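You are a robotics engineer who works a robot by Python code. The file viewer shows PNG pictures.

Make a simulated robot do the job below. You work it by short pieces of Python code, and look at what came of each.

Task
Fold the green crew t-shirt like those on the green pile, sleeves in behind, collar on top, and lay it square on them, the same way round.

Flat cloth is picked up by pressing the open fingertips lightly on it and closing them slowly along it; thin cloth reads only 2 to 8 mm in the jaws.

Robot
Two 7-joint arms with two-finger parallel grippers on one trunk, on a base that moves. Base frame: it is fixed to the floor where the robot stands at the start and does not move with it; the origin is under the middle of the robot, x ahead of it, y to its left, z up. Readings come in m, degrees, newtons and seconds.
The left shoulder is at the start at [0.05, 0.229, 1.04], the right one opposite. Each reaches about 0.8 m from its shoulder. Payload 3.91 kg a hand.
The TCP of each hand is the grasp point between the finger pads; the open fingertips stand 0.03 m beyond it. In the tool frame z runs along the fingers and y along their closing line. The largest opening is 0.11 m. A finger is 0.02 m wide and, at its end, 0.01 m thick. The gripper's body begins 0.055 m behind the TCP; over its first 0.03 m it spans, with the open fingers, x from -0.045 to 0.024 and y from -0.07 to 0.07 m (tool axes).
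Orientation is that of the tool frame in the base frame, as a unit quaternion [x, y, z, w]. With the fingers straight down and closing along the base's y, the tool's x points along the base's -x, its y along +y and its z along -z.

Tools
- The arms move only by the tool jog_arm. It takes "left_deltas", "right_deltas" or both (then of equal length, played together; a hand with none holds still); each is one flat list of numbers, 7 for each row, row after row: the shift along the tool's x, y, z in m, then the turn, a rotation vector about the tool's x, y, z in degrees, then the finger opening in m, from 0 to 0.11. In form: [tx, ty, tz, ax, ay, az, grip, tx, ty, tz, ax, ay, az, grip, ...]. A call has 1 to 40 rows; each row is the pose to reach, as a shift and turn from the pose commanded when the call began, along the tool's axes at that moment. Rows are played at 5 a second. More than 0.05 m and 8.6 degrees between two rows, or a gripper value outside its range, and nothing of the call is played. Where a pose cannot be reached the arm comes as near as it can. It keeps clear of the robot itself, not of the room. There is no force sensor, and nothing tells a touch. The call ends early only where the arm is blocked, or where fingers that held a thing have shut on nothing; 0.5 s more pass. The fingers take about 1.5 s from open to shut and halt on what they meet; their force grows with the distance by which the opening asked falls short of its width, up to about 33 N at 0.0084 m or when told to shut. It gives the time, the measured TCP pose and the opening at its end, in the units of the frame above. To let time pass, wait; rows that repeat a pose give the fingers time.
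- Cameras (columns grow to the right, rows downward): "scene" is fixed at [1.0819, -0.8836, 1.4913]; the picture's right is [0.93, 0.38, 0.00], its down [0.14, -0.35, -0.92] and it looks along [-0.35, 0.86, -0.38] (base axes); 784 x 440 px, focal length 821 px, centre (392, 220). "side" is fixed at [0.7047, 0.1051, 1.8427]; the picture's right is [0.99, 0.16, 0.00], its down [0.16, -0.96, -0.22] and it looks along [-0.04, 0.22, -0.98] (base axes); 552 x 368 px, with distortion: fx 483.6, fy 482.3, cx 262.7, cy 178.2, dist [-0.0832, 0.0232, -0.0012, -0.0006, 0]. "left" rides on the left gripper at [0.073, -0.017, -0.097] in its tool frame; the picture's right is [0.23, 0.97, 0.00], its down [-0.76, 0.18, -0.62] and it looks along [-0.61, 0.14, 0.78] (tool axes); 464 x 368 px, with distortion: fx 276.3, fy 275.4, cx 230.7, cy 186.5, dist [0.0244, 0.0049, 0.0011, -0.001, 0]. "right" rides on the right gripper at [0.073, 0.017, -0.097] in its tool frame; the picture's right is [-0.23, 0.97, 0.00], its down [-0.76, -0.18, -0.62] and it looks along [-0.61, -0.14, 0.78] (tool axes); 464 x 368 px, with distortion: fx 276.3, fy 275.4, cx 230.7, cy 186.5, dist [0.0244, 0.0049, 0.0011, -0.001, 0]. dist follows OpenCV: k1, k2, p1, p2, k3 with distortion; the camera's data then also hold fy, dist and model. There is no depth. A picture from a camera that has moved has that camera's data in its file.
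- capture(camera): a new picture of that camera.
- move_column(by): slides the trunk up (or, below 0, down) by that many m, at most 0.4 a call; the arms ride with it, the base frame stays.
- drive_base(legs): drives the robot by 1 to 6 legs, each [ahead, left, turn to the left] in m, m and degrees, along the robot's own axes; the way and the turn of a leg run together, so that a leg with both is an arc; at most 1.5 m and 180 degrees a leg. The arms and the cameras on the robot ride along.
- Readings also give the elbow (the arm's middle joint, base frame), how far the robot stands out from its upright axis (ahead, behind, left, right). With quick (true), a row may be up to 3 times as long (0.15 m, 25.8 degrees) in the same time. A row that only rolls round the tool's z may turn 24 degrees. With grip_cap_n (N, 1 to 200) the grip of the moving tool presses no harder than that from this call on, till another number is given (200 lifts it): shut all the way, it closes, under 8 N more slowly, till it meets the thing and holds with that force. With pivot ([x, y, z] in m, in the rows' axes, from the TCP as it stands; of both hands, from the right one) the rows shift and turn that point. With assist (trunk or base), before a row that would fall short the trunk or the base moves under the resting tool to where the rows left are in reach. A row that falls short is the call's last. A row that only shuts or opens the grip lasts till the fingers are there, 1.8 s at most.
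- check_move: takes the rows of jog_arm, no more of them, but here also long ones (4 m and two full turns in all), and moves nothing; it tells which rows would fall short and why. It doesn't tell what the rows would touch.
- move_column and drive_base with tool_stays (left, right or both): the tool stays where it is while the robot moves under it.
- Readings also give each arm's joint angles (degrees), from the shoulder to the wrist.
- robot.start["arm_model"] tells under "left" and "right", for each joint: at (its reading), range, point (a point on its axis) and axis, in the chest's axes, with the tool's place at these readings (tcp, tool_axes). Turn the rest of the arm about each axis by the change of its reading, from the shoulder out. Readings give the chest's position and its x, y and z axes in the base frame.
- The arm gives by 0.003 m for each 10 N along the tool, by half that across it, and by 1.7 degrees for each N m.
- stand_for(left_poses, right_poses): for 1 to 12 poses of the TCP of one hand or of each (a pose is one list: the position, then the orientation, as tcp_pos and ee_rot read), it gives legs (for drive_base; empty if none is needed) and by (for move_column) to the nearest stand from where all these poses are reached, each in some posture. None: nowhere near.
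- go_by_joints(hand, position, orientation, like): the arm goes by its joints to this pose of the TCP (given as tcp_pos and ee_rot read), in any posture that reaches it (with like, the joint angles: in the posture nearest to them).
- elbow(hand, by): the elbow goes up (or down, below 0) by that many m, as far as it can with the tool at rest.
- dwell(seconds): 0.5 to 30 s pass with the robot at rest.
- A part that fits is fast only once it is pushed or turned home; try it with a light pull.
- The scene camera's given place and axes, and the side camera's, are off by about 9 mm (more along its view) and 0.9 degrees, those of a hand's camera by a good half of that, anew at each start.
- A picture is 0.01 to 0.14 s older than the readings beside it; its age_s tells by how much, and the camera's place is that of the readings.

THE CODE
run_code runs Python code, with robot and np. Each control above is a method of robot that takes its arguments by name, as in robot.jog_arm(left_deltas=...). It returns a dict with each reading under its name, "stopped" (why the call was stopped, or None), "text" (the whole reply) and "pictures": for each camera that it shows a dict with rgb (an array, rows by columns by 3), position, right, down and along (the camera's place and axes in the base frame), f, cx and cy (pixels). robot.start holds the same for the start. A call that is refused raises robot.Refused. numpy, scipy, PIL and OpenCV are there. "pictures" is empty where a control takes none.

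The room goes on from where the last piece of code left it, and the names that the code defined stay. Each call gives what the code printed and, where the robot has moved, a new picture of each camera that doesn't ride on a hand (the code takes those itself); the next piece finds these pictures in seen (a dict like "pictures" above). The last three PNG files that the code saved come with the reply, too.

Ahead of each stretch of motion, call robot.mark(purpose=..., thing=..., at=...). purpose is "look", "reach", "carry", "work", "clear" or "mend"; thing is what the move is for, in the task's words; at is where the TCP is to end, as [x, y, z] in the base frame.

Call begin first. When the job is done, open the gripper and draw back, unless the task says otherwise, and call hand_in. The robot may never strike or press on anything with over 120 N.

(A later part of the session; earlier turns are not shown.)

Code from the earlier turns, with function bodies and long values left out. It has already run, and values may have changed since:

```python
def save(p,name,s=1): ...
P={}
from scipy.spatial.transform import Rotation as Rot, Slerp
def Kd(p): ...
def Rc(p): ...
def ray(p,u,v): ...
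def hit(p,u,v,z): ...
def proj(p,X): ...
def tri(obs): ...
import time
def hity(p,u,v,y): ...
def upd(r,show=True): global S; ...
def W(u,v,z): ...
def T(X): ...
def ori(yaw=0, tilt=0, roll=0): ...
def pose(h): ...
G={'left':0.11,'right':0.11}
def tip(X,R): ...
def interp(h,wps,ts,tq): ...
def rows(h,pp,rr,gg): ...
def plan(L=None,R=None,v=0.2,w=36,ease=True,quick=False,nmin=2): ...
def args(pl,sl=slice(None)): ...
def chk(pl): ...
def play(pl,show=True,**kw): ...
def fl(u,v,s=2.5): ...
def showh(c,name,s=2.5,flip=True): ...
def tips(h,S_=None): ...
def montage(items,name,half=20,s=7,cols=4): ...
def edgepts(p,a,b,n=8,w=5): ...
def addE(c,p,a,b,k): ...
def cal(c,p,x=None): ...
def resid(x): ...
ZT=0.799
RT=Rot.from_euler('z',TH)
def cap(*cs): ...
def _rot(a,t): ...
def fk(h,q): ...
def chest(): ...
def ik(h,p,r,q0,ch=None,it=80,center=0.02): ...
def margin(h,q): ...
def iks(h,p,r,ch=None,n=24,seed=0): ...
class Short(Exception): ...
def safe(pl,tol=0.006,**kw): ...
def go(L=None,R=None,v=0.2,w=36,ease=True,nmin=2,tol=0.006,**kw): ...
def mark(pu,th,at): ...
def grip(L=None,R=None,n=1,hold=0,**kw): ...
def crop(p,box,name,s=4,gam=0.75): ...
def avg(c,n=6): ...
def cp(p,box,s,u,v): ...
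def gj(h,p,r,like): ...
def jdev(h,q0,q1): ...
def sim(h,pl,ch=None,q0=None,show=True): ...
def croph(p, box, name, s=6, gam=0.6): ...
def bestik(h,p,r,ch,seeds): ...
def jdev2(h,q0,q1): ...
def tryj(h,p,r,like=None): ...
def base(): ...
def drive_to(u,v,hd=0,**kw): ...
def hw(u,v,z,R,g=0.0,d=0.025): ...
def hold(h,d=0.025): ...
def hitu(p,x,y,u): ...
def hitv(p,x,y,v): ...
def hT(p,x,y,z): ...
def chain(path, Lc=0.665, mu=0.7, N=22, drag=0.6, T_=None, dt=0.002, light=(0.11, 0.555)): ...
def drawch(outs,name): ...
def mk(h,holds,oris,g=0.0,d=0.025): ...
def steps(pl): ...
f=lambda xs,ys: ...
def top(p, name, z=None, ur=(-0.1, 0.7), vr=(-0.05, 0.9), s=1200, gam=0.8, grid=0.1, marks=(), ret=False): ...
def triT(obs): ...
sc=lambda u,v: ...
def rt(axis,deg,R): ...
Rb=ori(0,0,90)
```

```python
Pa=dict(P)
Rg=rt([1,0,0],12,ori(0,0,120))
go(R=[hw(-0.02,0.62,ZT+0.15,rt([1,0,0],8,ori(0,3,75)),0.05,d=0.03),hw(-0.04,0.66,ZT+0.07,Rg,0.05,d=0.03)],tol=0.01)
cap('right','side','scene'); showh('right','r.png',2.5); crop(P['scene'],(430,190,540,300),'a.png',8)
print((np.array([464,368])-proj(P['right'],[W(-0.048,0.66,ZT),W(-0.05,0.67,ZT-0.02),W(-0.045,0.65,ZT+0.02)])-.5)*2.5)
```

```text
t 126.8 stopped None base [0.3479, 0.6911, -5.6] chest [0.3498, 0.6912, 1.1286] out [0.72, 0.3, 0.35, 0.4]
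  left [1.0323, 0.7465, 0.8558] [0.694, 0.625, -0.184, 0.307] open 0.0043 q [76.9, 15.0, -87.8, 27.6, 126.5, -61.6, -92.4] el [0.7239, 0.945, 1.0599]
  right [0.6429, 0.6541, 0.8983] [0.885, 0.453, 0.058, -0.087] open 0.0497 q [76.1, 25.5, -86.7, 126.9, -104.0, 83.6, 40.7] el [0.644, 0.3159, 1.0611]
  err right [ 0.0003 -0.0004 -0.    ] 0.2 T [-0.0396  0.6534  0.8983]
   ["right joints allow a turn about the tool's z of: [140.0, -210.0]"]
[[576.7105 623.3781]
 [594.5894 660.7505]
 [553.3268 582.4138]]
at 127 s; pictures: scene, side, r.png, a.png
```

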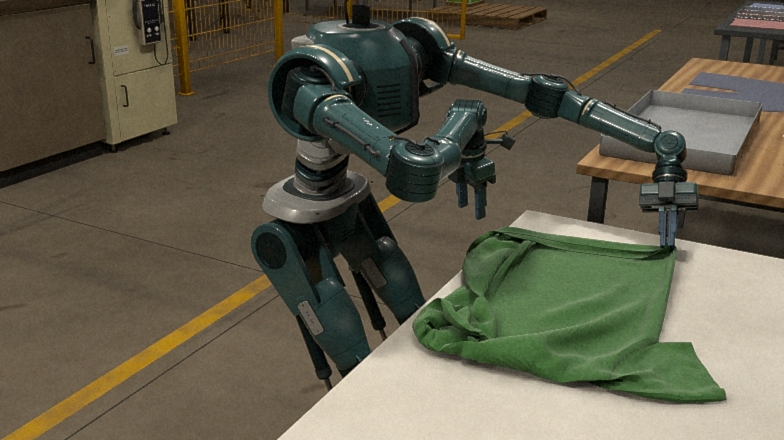

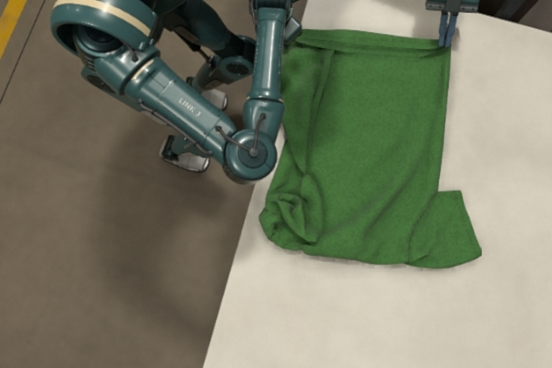

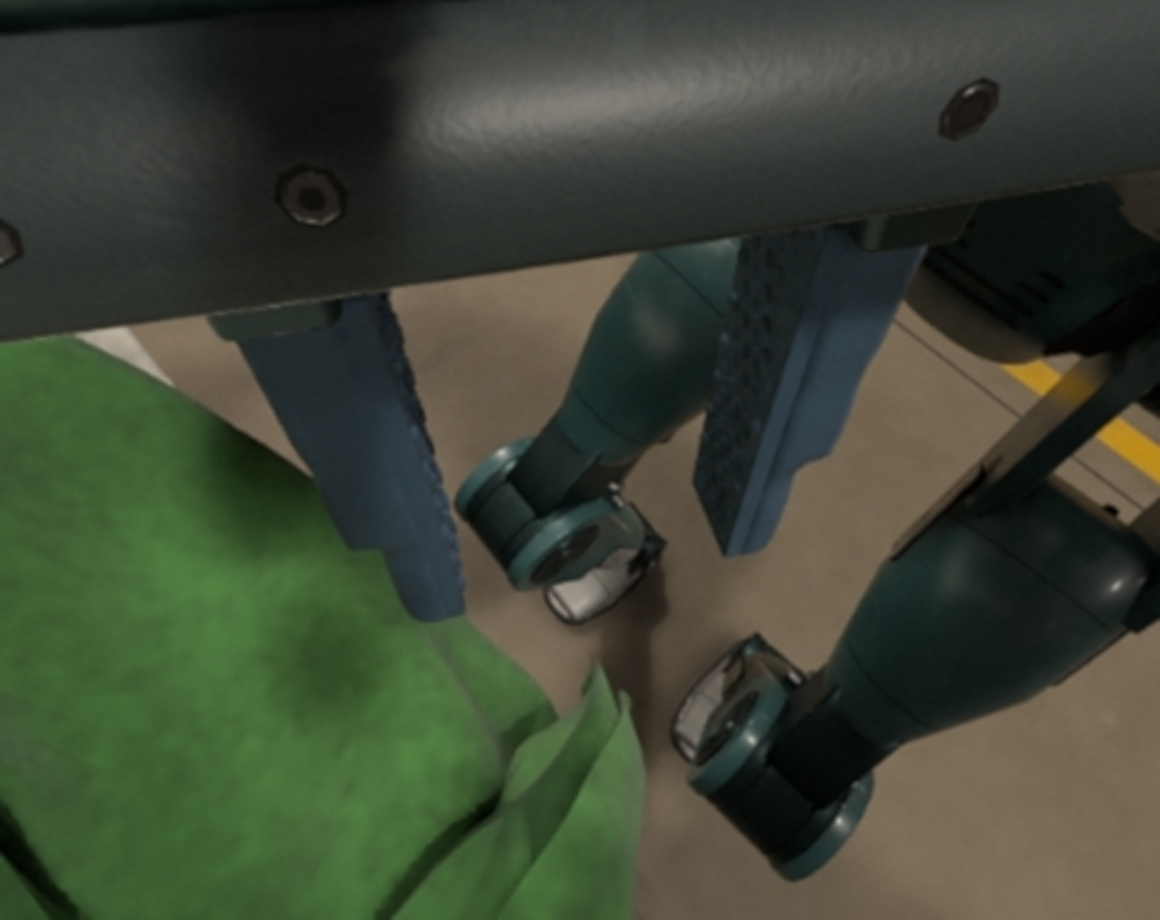

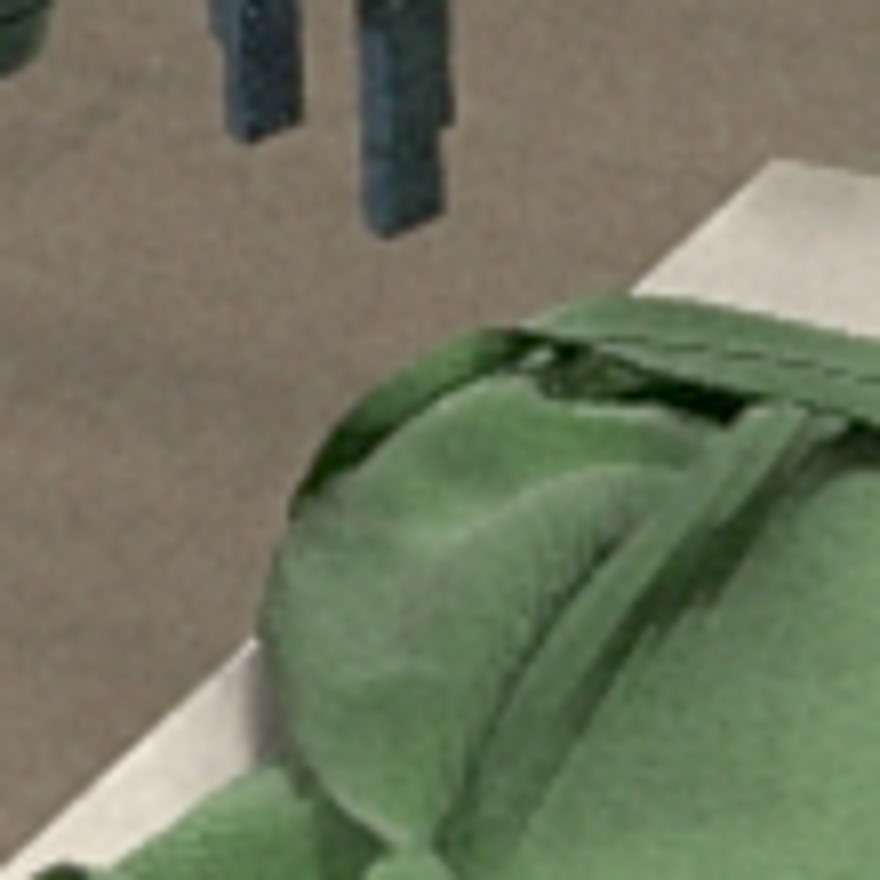

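```python
print(triT([(P['right'],*fl(598,662)),(P['side'],*proj(P['side'],W(-0.047,0.66,ZT))[0])]))
Rg=rt([1,0,0],8,ori(0,0,120))
go(R=[hw(-0.046,0.676,ZT+0.02,Rg,0.034,d=0.03),hw(-0.047,0.682,ZT-0.036,Rg,0.032,d=0.03)],v=0.1)
cap('right'); showh('right','r.png',2.5)
```

```text
(array([-0.05  ,  0.6708, -0.0203]), [array([ 0.7, -0.4]), array([-0.2, -0.2])])
t 128.4 stopped None base [0.3479, 0.6911, -5.6] chest [0.3497, 0.6911, 1.1286] out [0.72, 0.3, 0.35, 0.36]
  left [1.0322, 0.7465, 0.8559] [0.694, 0.625, -0.184, 0.307] open 0.0043 q [76.9, 15.0, -87.8, 27.6, 126.5, -61.6, -92.4] el [0.7239, 0.945, 1.0599]
  right [0.6375, 0.6788, 0.7928] [0.888, 0.454, 0.038, -0.061] open 0.0338 q [66.7, 18.4, -98.1, 116.6, -118.2, 78.5, 40.9] el [0.6429, 0.3531, 1.0069]
  err right [-0.0005 -0.0003  0.0001] 0.3 T [-0.0475  0.6774  0.7928]
   ["right joints allow a turn about the tool's z of: [170.0, -230.0]"]
at 128 s; pictures: scene, side, r.png
```

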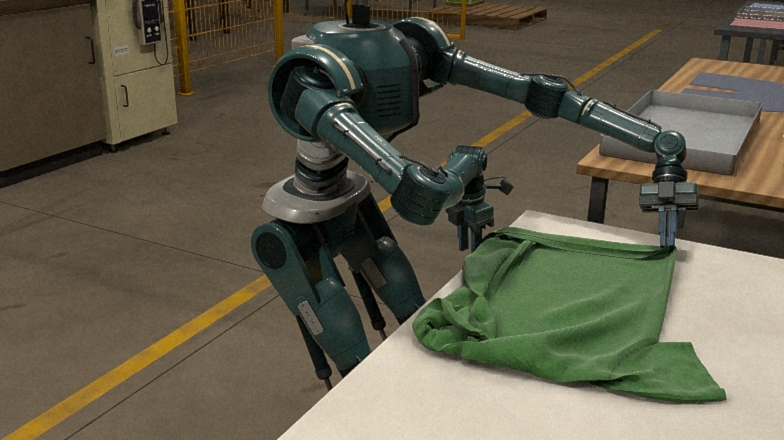

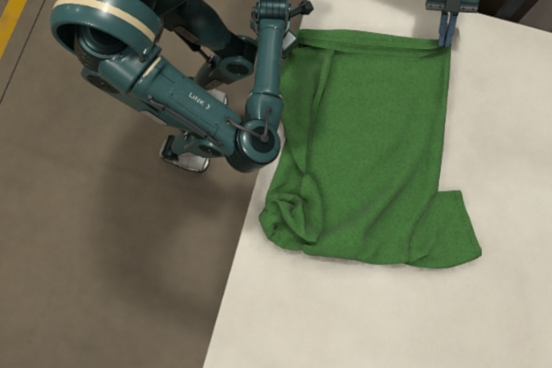

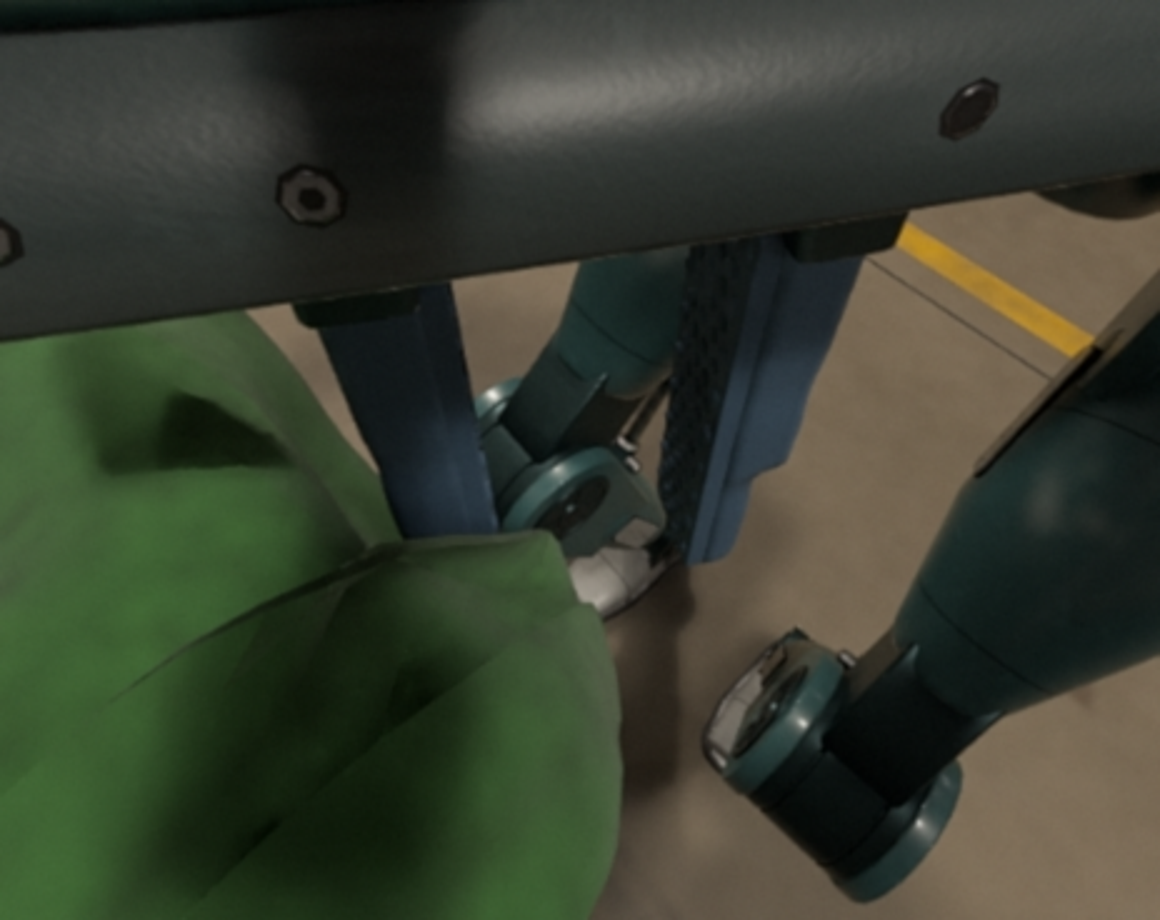

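```python
cap('side','scene','right'); crop(P['scene'],(445,210,515,270),'a.png',13,0.6); crop(P['side'],(255,15,325,85),'b.png',12,0.6); croph(P['right'],(300,400,800,850),'r.png',5,0.55)
for X in tips('right'): print(T(X),(proj(P['scene'],X)[0]-[445,210]+.5)*13,(proj(P['side'],X)[0]-[255,15]+.5)*12)
p,r=pose('right')
for d in(0.11,0.12,0.13,0.14,0.15):
    X=P['right']['position']+ray(P['right'],*fl(548,535))*d; print(d,r.inv().apply(X-p),T(X),(proj(P['scene'],X)[0]-[445,210]+.5)*13)
```

```text
[-0.0665  0.6926  0.7647] [210.3918 516.3774] [157.3695 380.9538]
[-0.0286  0.6709  0.7615] [368.3623 628.1117] [306.354  523.0358]
0.11 [ 0.0132  0.0095 -0.0002] [-0.0326  0.6839  0.7939] [387.3752 415.241 ]
0.12 [0.0079 0.0089 0.0083] [-0.0359  0.681   0.7849] [359.02   467.4103]
0.13 [0.0026 0.0082 0.0167] [-0.0391  0.678   0.776 ] [330.7389 519.4432]
0.14 [-0.0027  0.0075  0.0252] [-0.0424  0.675   0.767 ] [302.5316 571.3403]
0.15 [-0.008   0.0068  0.0337] [-0.0457  0.672   0.758 ] [274.3978 623.1022]
at 128 s; pictures: a.png, b.png, r.png
```

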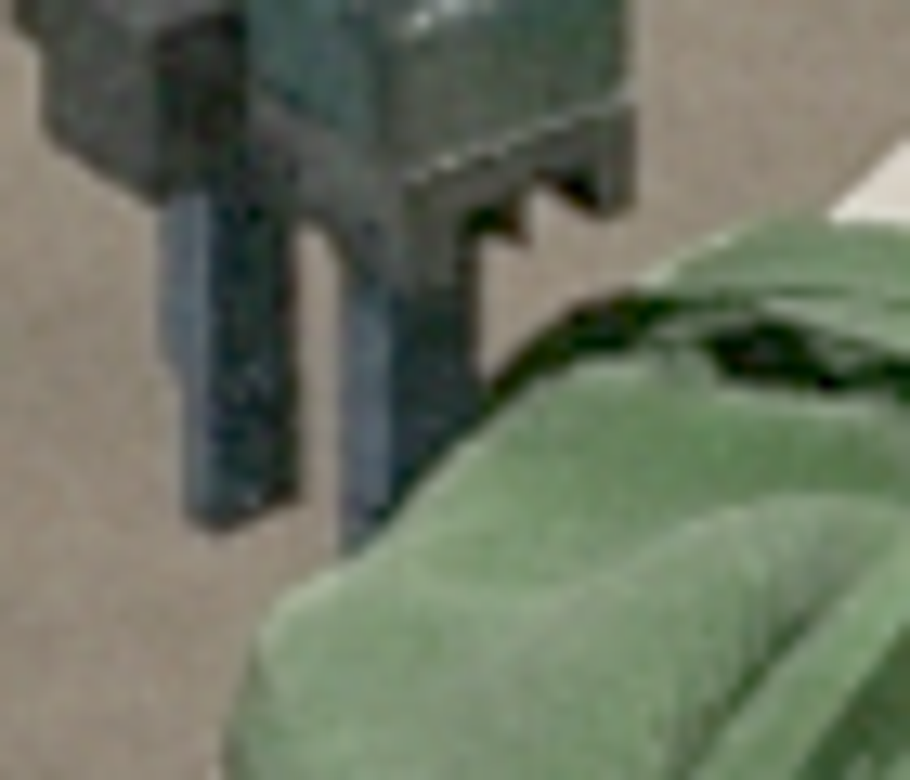

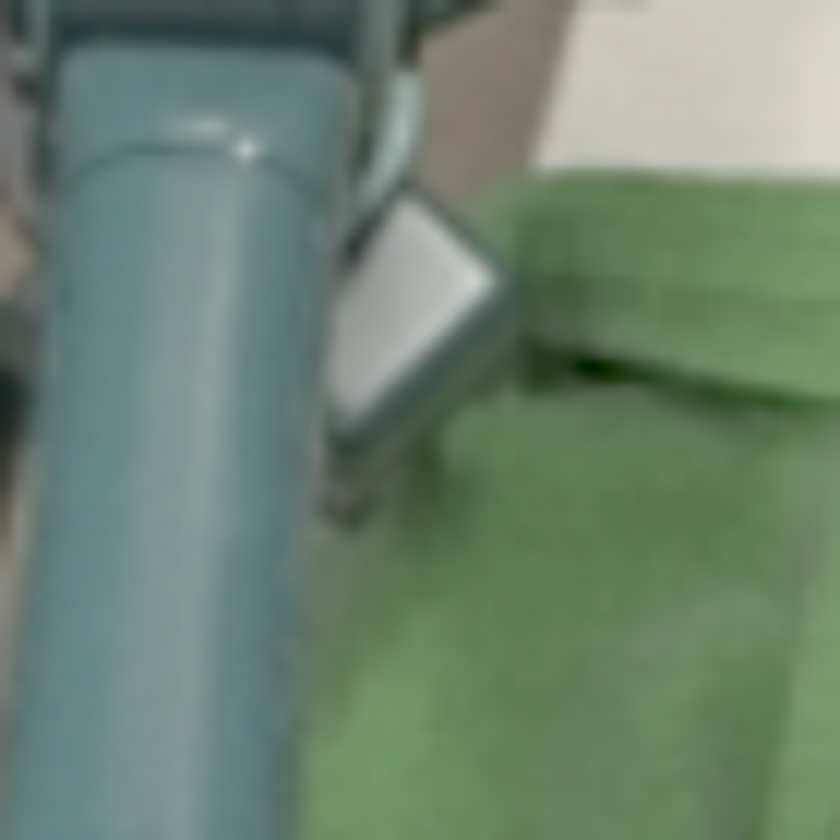

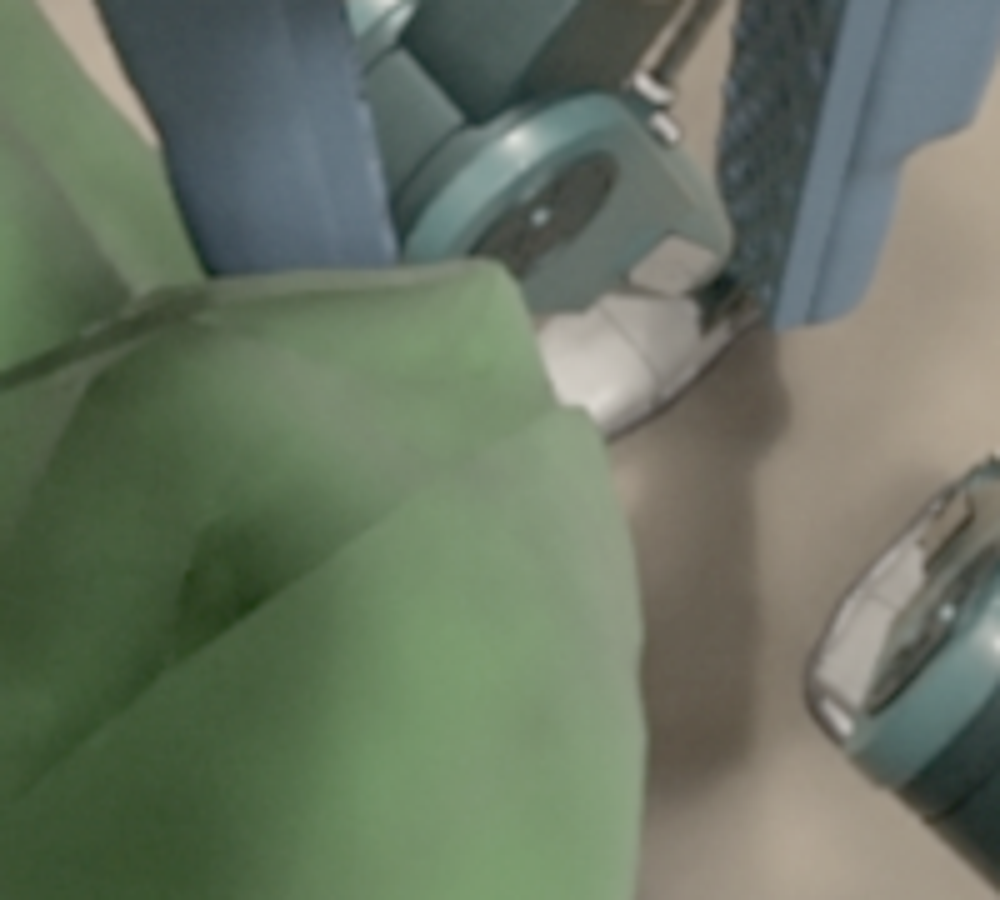

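```python
Rg=rt([1,0,0],5,ori(0,0,162))
mark('mend','green crew t-shirt (near hem corner)',W(-0.044,0.683,ZT-0.008))
go(R=[hw(-0.052,0.680,ZT-0.036,rt([1,0,0],7,ori(0,0,140)),0.044,d=0.03),hw(-0.047,0.683,ZT-0.038,Rg,0.05,d=0.03)],v=0.1,w=30)
cap('right','scene'); showh('right','r.png',2.5); crop(P['scene'],(445,210,515,270),'a.png',13,0.6)
```

```text
t 130.3 stopped None base [0.3479, 0.6911, -5.6] chest [0.3498, 0.6911, 1.1289] out [0.72, 0.3, 0.35, 0.35]
  left [1.0322, 0.7464, 0.8558] [0.695, 0.624, -0.184, 0.307] open 0.0043 q [76.8, 15.0, -87.8, 27.6, 126.5, -61.6, -92.5] el [0.7239, 0.945, 1.0599]
  right [0.6382, 0.6824, 0.7904] [0.993, 0.108, 0.007, -0.041] open 0.049 q [61.2, 16.0, -93.1, 114.1, -120.2, 86.7, 80.3] el [0.635, 0.366, 0.9822]
  err right [-0.0001  0.0007 -0.0005] 0.3 T [-0.0471  0.6811  0.7904]
   ["right joints allow a turn about the tool's z of: [120.0, -270.0]"]
at 130 s; pictures: scene, side, r.png, a.png
```

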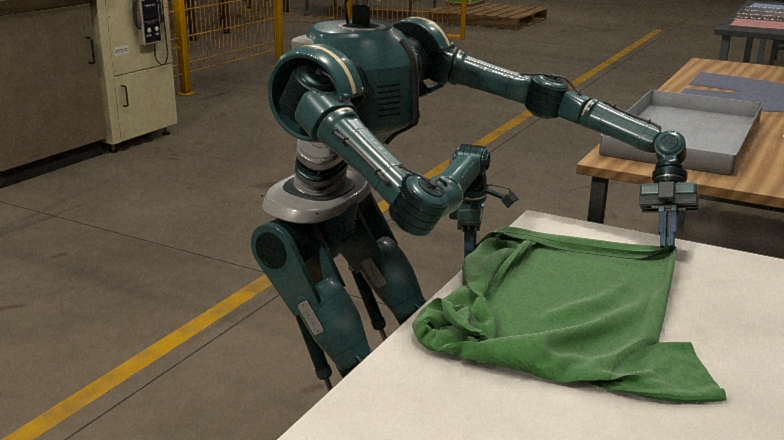

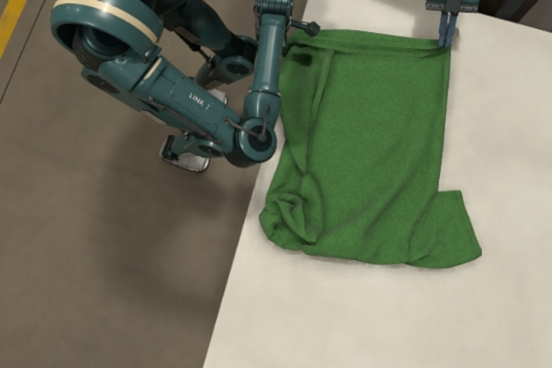

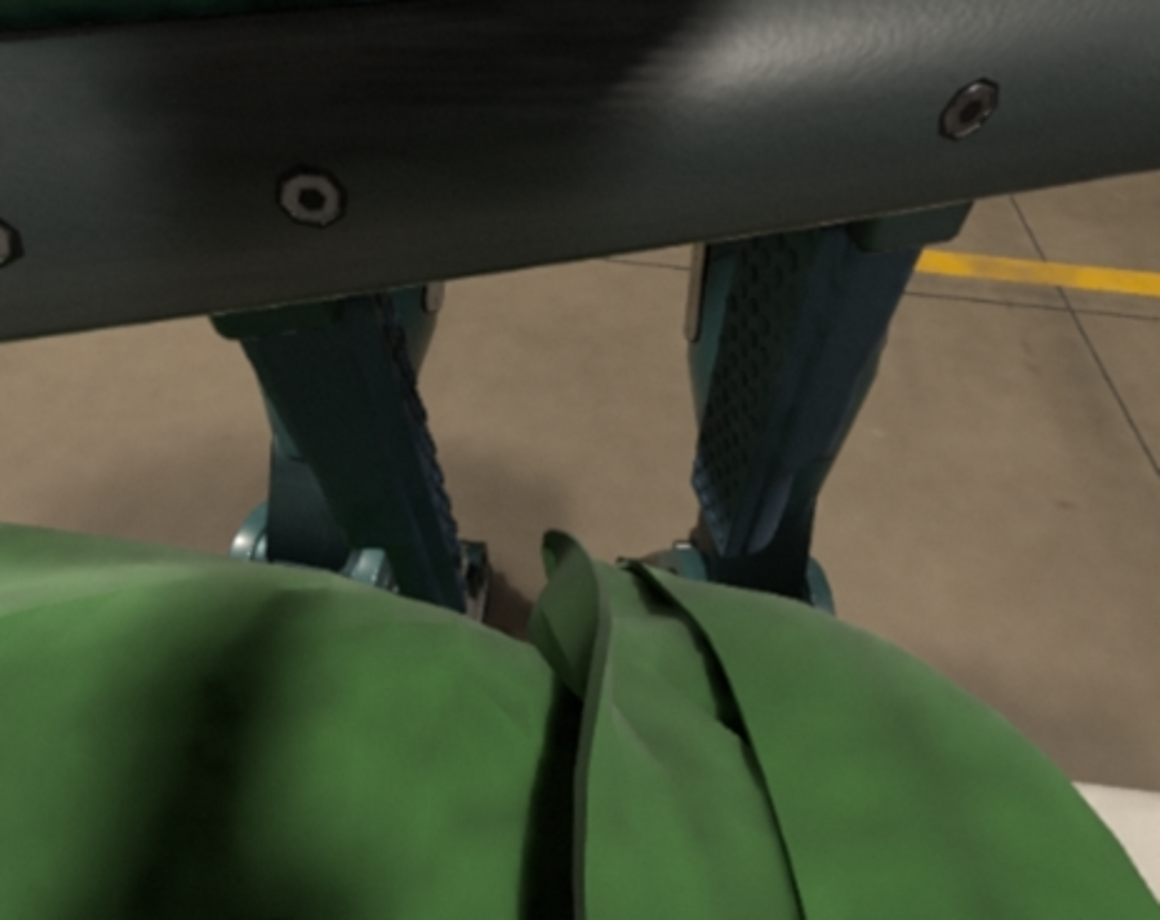

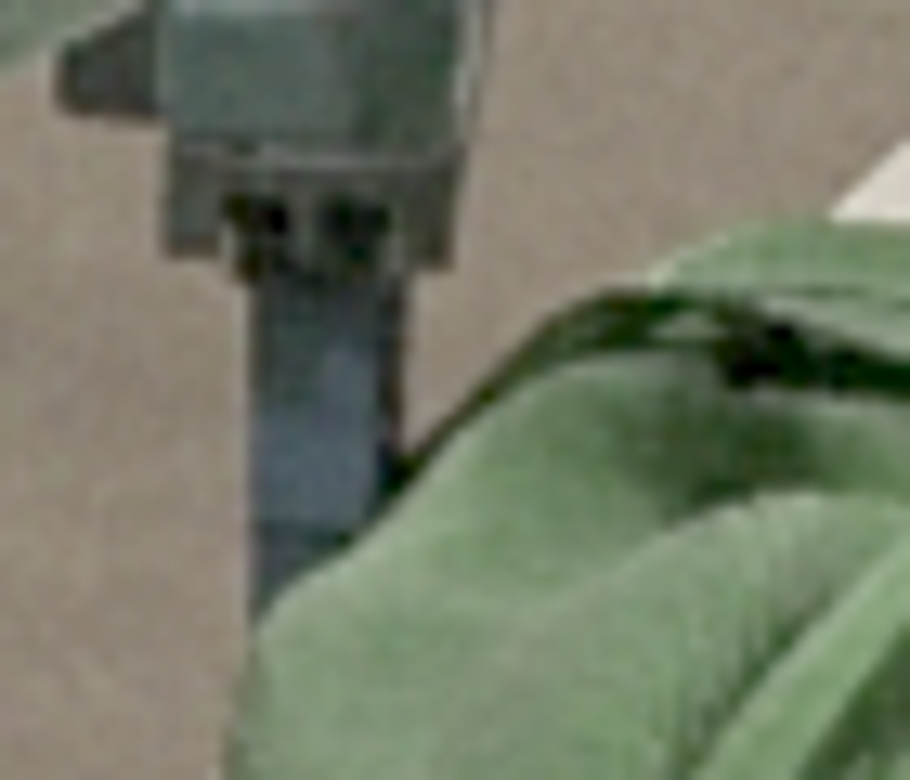

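```python
p,r=pose('right')
for uv in[(550,533),(622,560),(530,640)]:
  for d in(0.10,0.11,0.12,0.13,0.14):
    X=P['right']['position']+ray(P['right'],*fl(*uv))*d; print(uv,d,r.inv().apply(X-p),T(X),((proj(P['scene'],X)[0]-[445,210]+.5)*13).round(0))
r=robot.jog_arm(right_deltas=[0.004,0.002,0,0,0,0,0.036, 0.010,0.002,0,0,0,0,0.028, 0.015,0.002,0,0,0,0,0.022]); G['right']=0.022; upd(r,False)
cap('right','scene'); showh('right','a.png',2.5)
grip(R=0.0)
cap('right','scene'); showh('right','r.png',2.5); crop(P['scene'],(445,210,515,270),'b.png',13,0.6)
```

```text
(550, 533) 0.1 [ 0.0185  0.0102 -0.0088] [-0.0263  0.6764  0.7987] [407. 412.]
(550, 533) 0.11 [ 0.0132  0.0095 -0.0003] [-0.0316  0.6762  0.7903] [373. 453.]
(550, 533) 0.12 [0.0079 0.0088 0.0081] [-0.0369  0.6759  0.7818] [340. 494.]
(550, 533) 0.13 [0.0026 0.008  0.0166] [-0.0422  0.6757  0.7733] [307. 535.]
(550, 533) 0.14 [-0.0027  0.0073  0.025 ] [-0.0475  0.6754  0.7648] [274. 576.]
(622, 560) 0.1 [ 0.0241  0.001  -0.0068] [-0.0239  0.6871  0.7976] [445. 399.]
(622, 560) 0.11 [ 0.0194 -0.0007  0.0019] [-0.0289  0.6879  0.789 ] [416. 439.]
(622, 560) 0.12 [ 0.0146 -0.0023  0.0105] [-0.034   0.6887  0.7804] [386. 478.]
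(622, 560) 0.13 [ 0.0099 -0.004   0.0192] [-0.0391  0.6895  0.7718] [357. 518.]
(622, 560) 0.14 [ 0.0051 -0.0056  0.0278] [-0.0441  0.6903  0.7632] [328. 557.]
(530, 640) 0.1 [ 0.0307  0.0159 -0.0019] [-0.013   0.6754  0.7918] [478. 469.]
(530, 640) 0.11 [0.0267 0.0157 0.0072] [-0.0169  0.6751  0.7826] [451. 517.]
(530, 640) 0.12 [0.0226 0.0156 0.0163] [-0.0209  0.6747  0.7734] [425. 563.]
(530, 640) 0.13 [0.0185 0.0154 0.0254] [-0.0249  0.6743  0.7642] [398. 610.]
(530, 640) 0.14 [0.0144 0.0153 0.0346] [-0.0288  0.674   0.7551] [372. 656.]
grip 0.0043 0.004 None 136.6
at 137 s; pictures: scene, side, a.png, r.png, b.png
```

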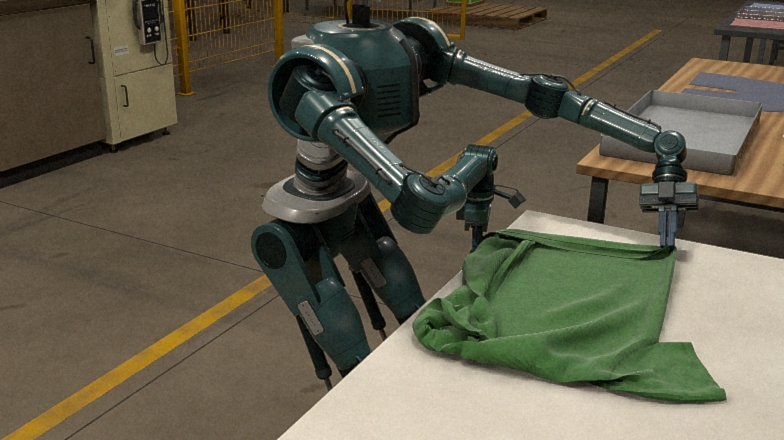

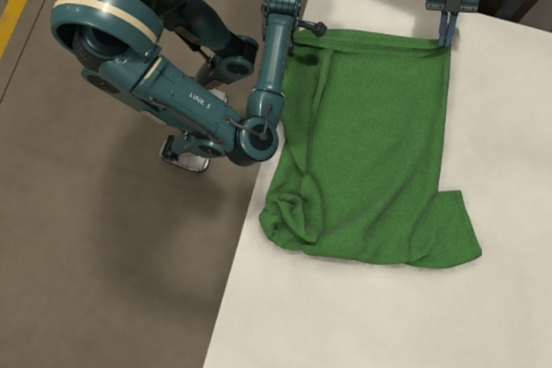

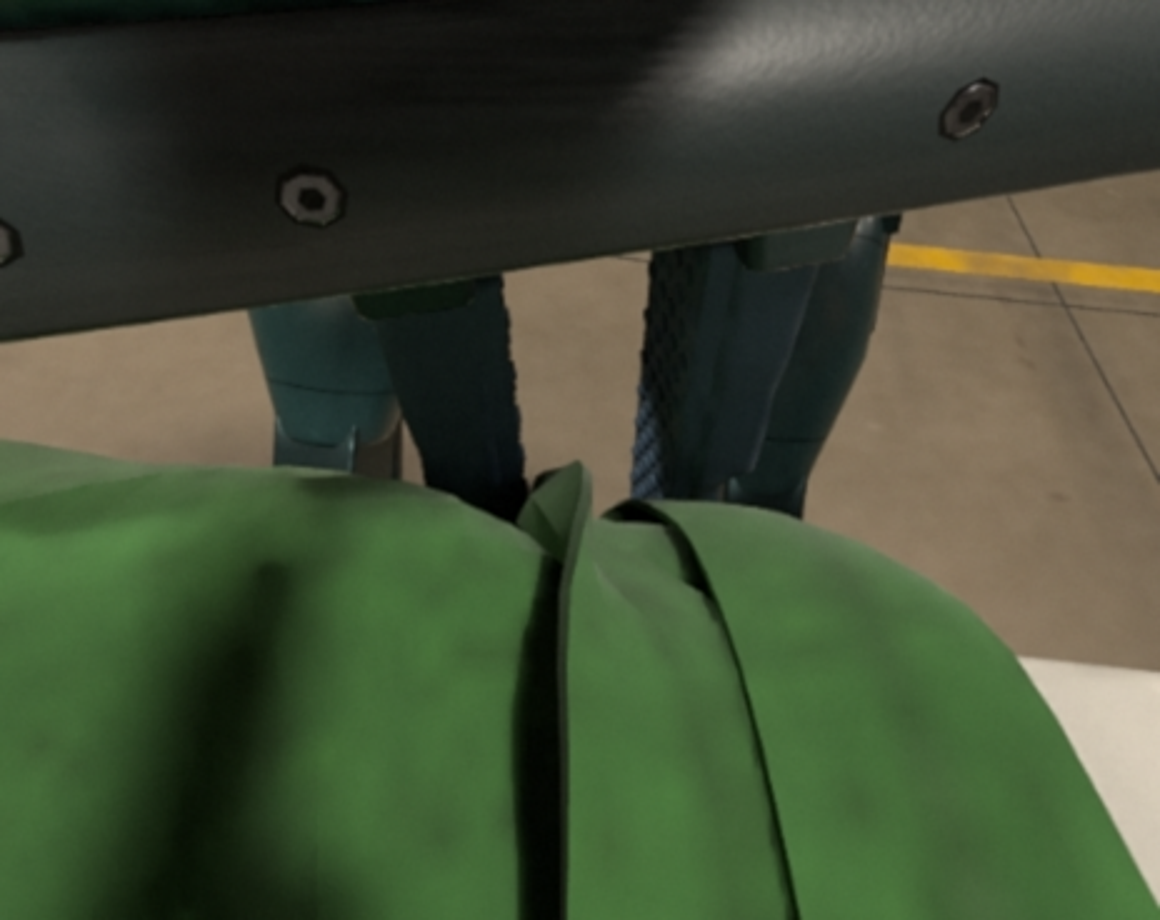

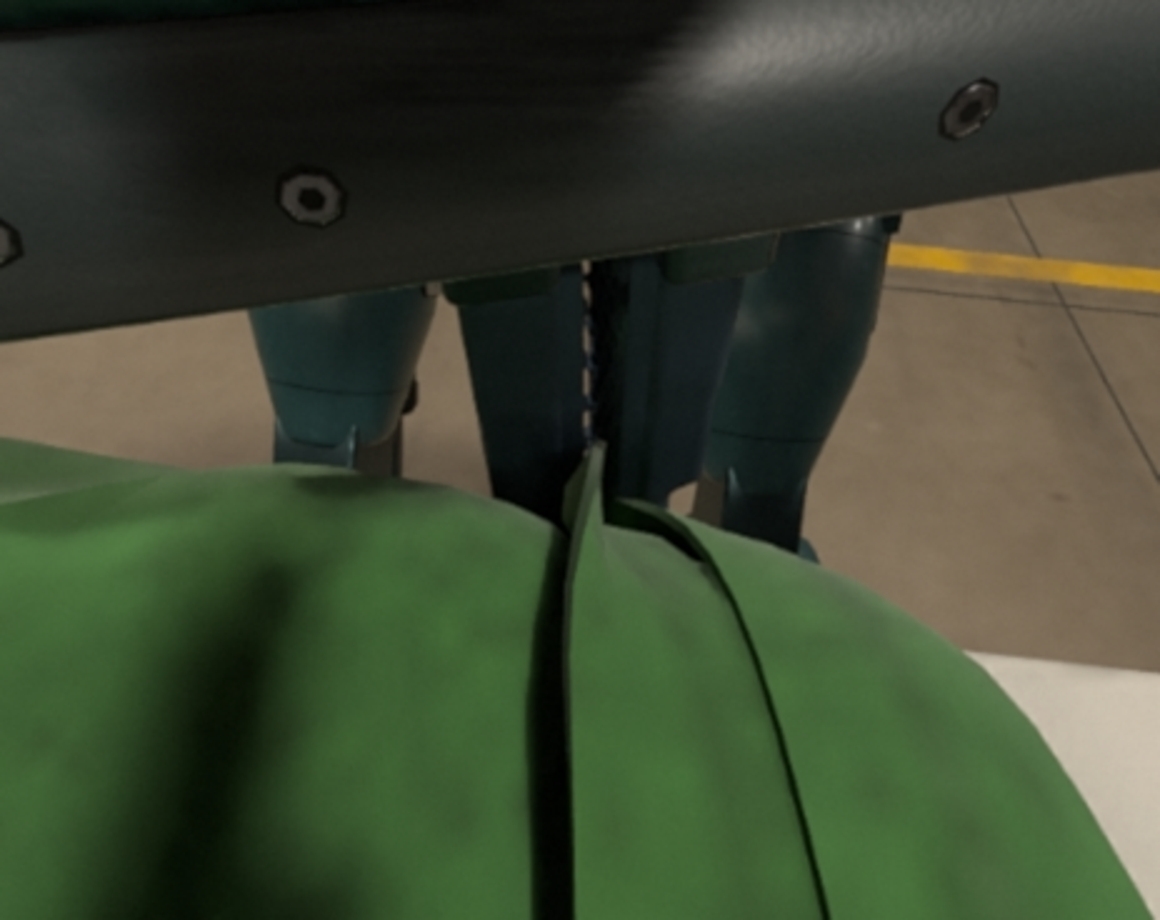

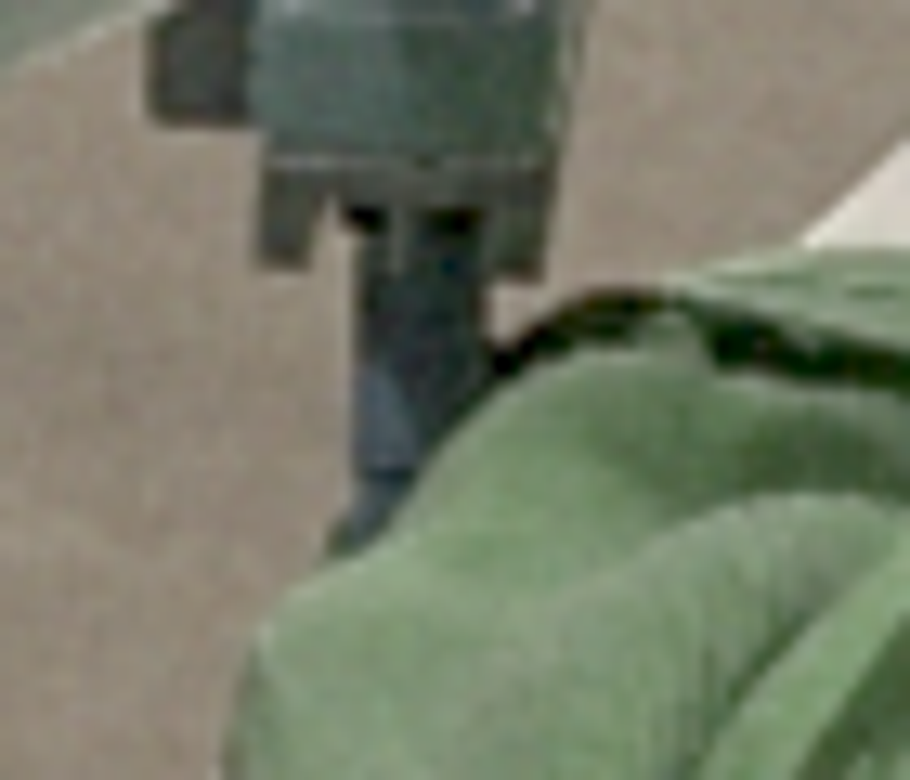

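```python
print(hold('left'),hold('right'),base())
def wp(ang,cu,cv,z,D):
    d=np.array([np.cos(np.radians(ang)),np.sin(np.radians(ang))])*D/2
    return (cu+d[0],cv+d[1],z),(cu-d[0],cv-d[1],z)
a1,b1=(0.345,0.772,ZT+0.10),(-0.035,0.675,ZT+0.09)
a2,b2=wp(45,0.17,0.68,ZT+0.27,0.40); a3,b3=wp(75,0.20,0.66,ZT+0.43,0.405); a4,b4=wp(90,0.225,0.66,ZT+0.55,0.405)
L=[hw(*a1,rt([1,0.5,0],-38,ori(0,0,85))),hw(*a2,ori(-45,42,0)),hw(*a3,ori(-20,58,0)),hw(*a4,ori(-8,72,0))]
R=[hw(*b1,rt([1,0,0],8,ori(0,0,160))),hw(*b2,ori(35,22,170)),hw(*b3,ori(20,50,125)),hw(*b4,ori(12,70,102))]
pl=plan(L=L,R=R,w=38)
def dists(pl): return np.linalg.norm((pl['left'][0]+pl['left'][1].apply([0,0,.025]))-(pl['right'][0]+pl['right'][1].apply([0,0,.025])),axis=1).round(3)
print(dists(pl)); chk(pl); sim('left',pl); sim('right',pl);
```

```text
[0.3433 0.7681 0.8373] [-0.0325  0.6862  0.7662] (array([-0.3351,  0.6609,  1.1289]), np.float64(0.07128867382267977))
[0.391 0.391 0.392 0.392 0.39  0.388 0.39  0.395 0.4   0.402 0.403 0.404 0.405 0.406 0.405 0.405 0.405 0.405 0.405]
check 19 rows: every row is in reach
0 [ 75.  17. -79.  32. 115. -62. -87.] 0.0 0.0 [0.72 0.96 1.06]
4 [ 78.  27. -69.  57.  94. -64. -51.] 0.0 0.0 [0.71 1.01 1.08]
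8 [ 86.  38. -64.  76.  88. -70. -10.] 0.0 0.0 [0.69 1.07 1.12]
12 [ 95.  48. -63.  96.  77. -70.  21.] 0.0 0.0 [0.66 1.11 1.16]
16 [110.  48. -64. 101.  66. -76.  42.] 0.0 0.0 [0.65 1.11 1.21]
18 [115.  47. -66. 101.  63. -78.  46.] 0.0 0.0 [0.64 1.11 1.23]
0 [  69.   16.  -95.  114. -114.   83.   81.] 0.0 0.0 [0.65 0.37 1.02]
4 [ 98.  25. -92. 128. -90.  80.  77.] 0.0 0.0 [0.65 0.32 1.17]
8 [115.  51. -85. 131. -78.  83.  37.] 0.0 0.0 [0.54 0.21 1.22]
12 [121.  59. -80. 120. -87.  83.  -1.] 0.0 0.0 [0.5  0.19 1.22]
16 [ 122.   53.  -76.  104. -103.   74.  -30.] 0.0 0.0 [0.52 0.21 1.24]
18 [ 123.   50.  -76.   98. -107.   71.  -36.] 0.0 0.0 [0.53 0.22 1.25]
at 137 s; pictures: scene, side
```

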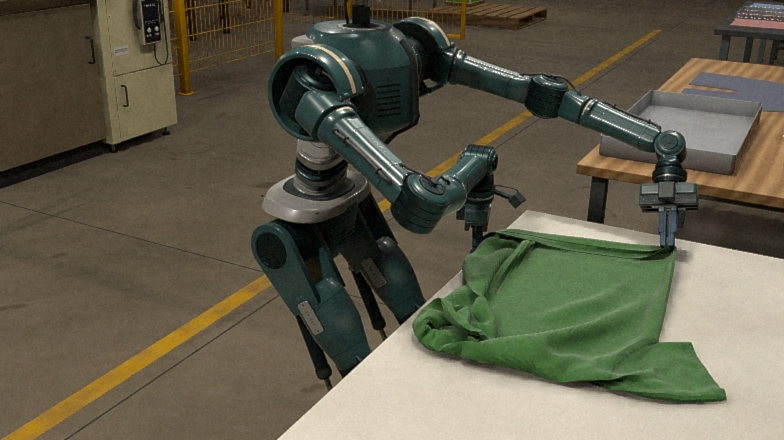

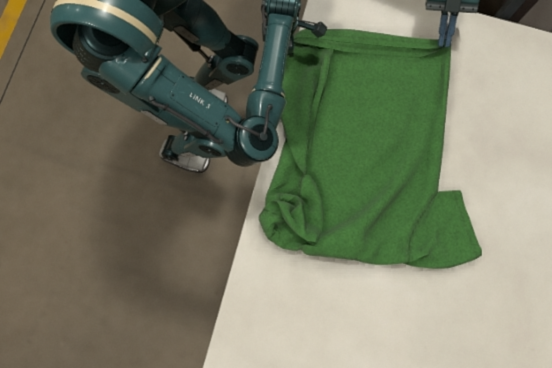

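```python
a1,b1=(0.345,0.772,ZT+0.10),(-0.03,0.678,ZT+0.09)
a2,b2=wp(45,0.17,0.68,ZT+0.27,0.39); a3,b3=wp(75,0.20,0.66,ZT+0.43,0.39); a4,b4=wp(90,0.225,0.66,ZT+0.55,0.392)
L=[hw(*a1,rt([1,0.5,0],-38,ori(0,0,85))),hw(*a2,ori(-45,42,0)),hw(*a3,ori(-20,58,0)),hw(*a4,ori(-8,72,0))]
R=[hw(*b1,rt([1,0,0],8,ori(0,0,160))),hw(*b2,ori(35,22,170)),hw(*b3,ori(20,50,125)),hw(*b4,ori(12,70,102))]
mark('work','green crew t-shirt (hang it by both hem corners)',W(0.225,0.46,ZT+0.72))
go(L=L,R=R,w=38,tol=0.012)
upd(robot.move_column(by=0.15),False)
mark('carry','green crew t-shirt (to the middle of the free table)',W(0.335,0.25,ZT+0.72))
drive_to(-0.225,0.45,0)
time.sleep(2)
cap('scene','side','left','right'); crop(P['scene'],(540,0,784,400),'a.png',3); showh('right','r.png',2); showh('left','l.png',2)
```

```text
t 140.9 stopped None base [0.3479, 0.6911, -5.6] chest [0.3501, 0.6909, 1.1298] out [0.57, 0.3, 0.51, 0.51]
  left [0.9034, 0.8351, 1.3564] [0.097, 0.804, -0.071, 0.583] open 0.0043 q [144.7, 47.5, -105.6, 100.7, 76.6, -58.6, 54.1] el [0.577, 1.115, 1.3089]
  right [0.863, 0.4371, 1.3586] [0.607, 0.551, 0.464, 0.338] open 0.0036 q [107.3, 43.7, -53.9, 98.7, -117.1, 82.7, -39.9] el [0.5769, 0.235, 1.2109]
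  err left [ 0.0001  0.0002 -0.0003] 0.1 T [0.2015 0.8595 1.3564]
  err right [-0.001   0.0004  0.001 ] 0.3 T [0.201  0.4595 1.3586]
   ["left joints allow a turn about the tool's z of: [230.0, -120.0]", "right joints allow a turn about the tool's z of: [240.0, -130.0]"]
t 146.8 stopped None base [0.4372, 0.4675, -5.9] chest [0.4383, 0.4694, 1.2787] out [0.57, 0.3, 0.51, 0.51]
  left [0.9927, 0.6125, 1.5061] [0.099, 0.804, -0.071, 0.583] open 0.0043 q [145.0, 47.4, -106.0, 100.6, 76.8, -58.3, 54.0] el [0.6649, 0.8932, 1.459]
  right [0.9514, 0.2143, 1.5076] [0.607, 0.55, 0.464, 0.337] open 0.0036 q [107.8, 43.9, -54.7, 98.6, -116.8, 82.4, -39.6] el [0.6629, 0.0131, 1.3619]
base now (array([-0.2248,  0.4492,  1.2787]), np.float64(-0.026199987485515493))
at 151 s; pictures: scene, side, a.png, r.png, l.png
```

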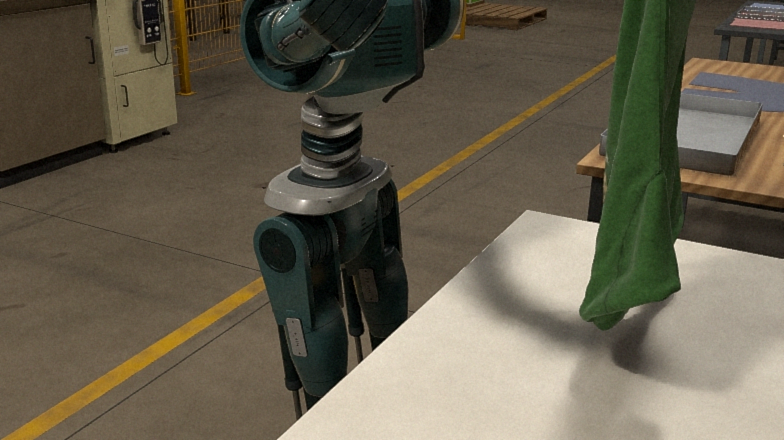

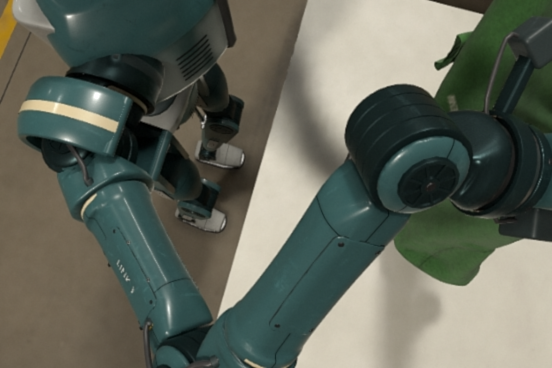

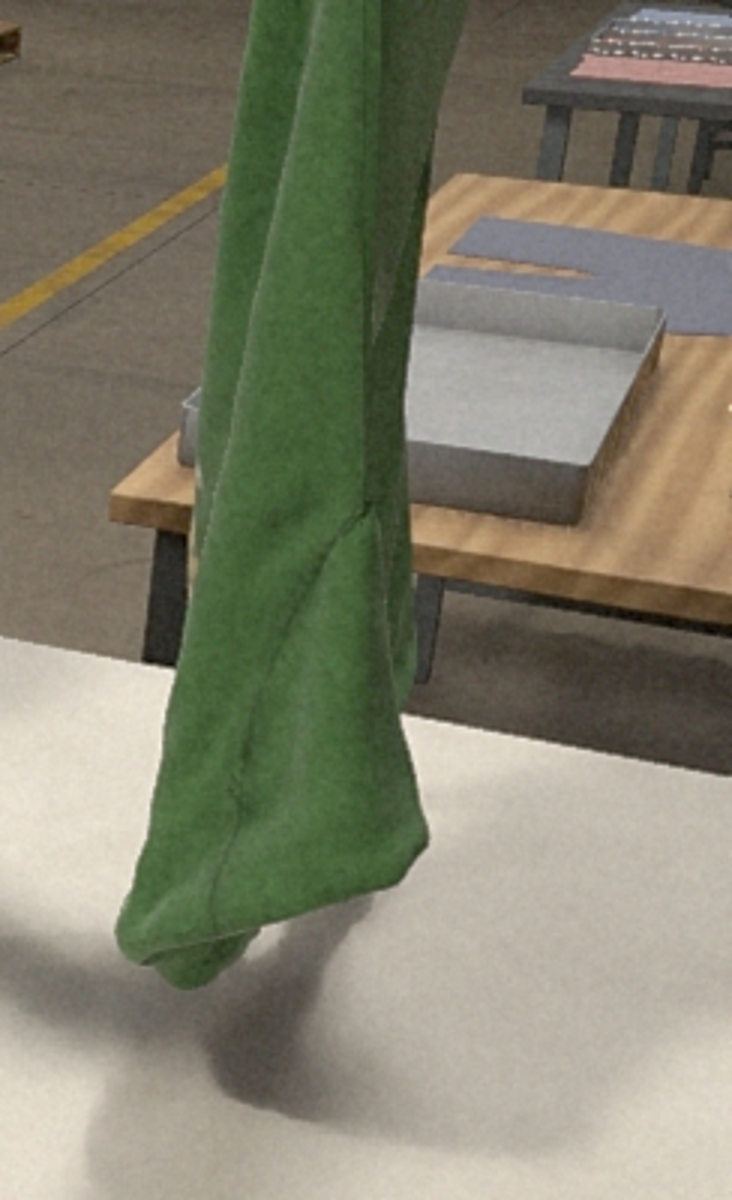

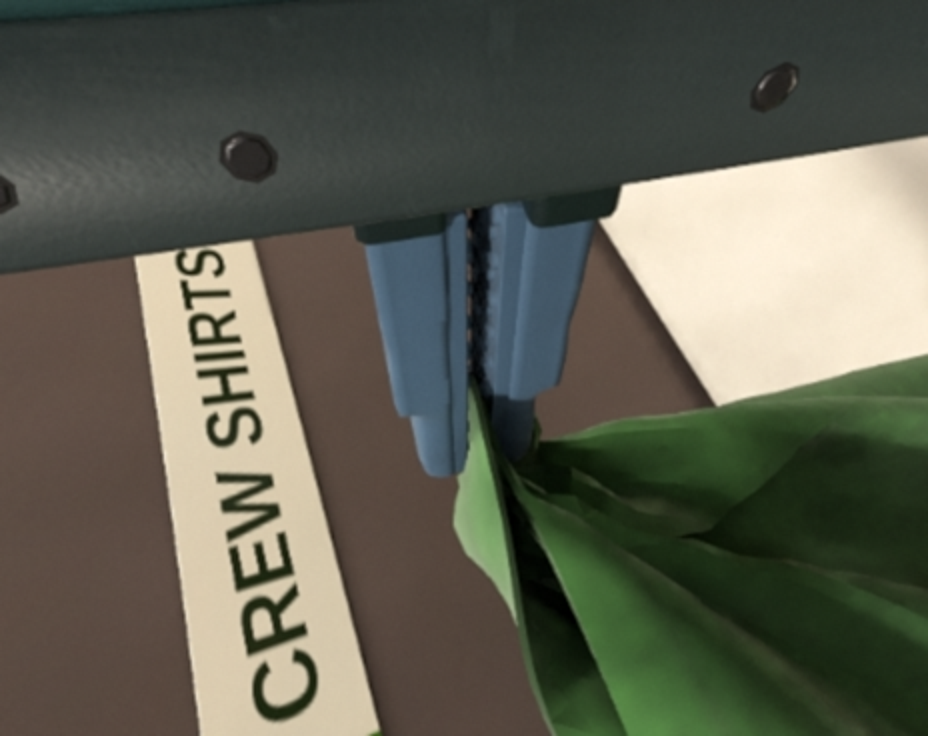

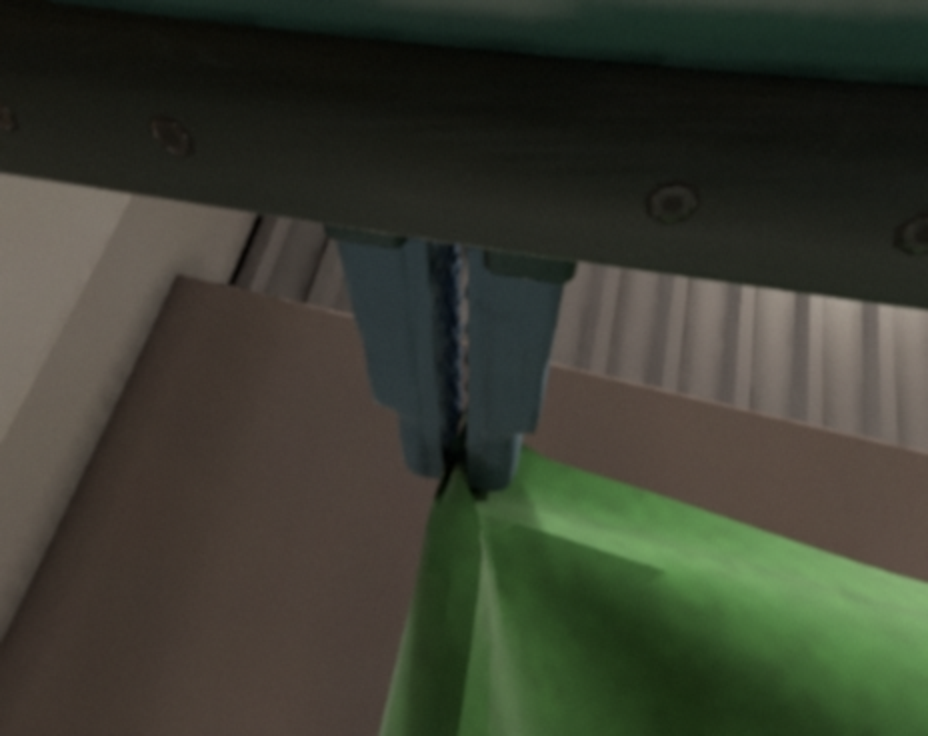

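```python
time.sleep(1)
cap('scene','side'); crop(P['side'],(380,0,552,300),'b.png',4,0.65); crop(P['scene'],(560,120,720,350),'a.png',5,0.65)
print(hold('left'),hold('right'))
for uv in[(604,329),(680,290),(580,312),(662,170)]:
    print(uv,[hitv(P['scene'],*uv,v).round(3) for v in(0.2,0.3,0.4,0.5)])
for uv in[(437,64),(465,36),(465,284),(396,243)]:
    print(uv,[hT(P['side'],*uv,z).round(3) for z in(0.9,1.0,1.1)])
```

```text
[0.3361 0.6435 1.4983] [0.3342 0.2515 1.499 ]
(604, 329) [array([0.355, 0.2  , 0.928]), array([0.336, 0.3  , 0.873]), array([0.317, 0.4  , 0.818]), array([0.297, 0.5  , 0.764])]
(680, 290) [array([0.446, 0.2  , 1.011]), array([0.435, 0.3  , 0.965]), array([0.424, 0.4  , 0.918]), array([0.414, 0.5  , 0.872])]
(580, 312) [array([0.32 , 0.2  , 0.945]), array([0.297, 0.3  , 0.892]), array([0.274, 0.4  , 0.839]), array([0.251, 0.5  , 0.786])]
(662, 170) [array([0.401, 0.2  , 1.168]), array([0.386, 0.3  , 1.137]), array([0.371, 0.4  , 1.106]), array([0.356, 0.5  , 1.075])]
(437, 64) [array([0.32, 0.68, 0.9 ]), array([0.294, 0.62 , 1.   ]), array([0.269, 0.56 , 1.1  ])]
(465, 36) [array([0.37 , 0.767, 0.9  ]), array([0.339, 0.698, 1.   ]), array([0.308, 0.629, 1.1  ])]
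(465, 284) [array([0.46 , 0.228, 0.9  ]), array([0.42 , 0.215, 1.   ]), array([0.379, 0.203, 1.1  ])]
(396, 243) [array([0.309, 0.272, 0.9  ]), array([0.285, 0.255, 1.   ]), array([0.26 , 0.238, 1.1  ])]
at 152 s; pictures: b.png, a.png
```

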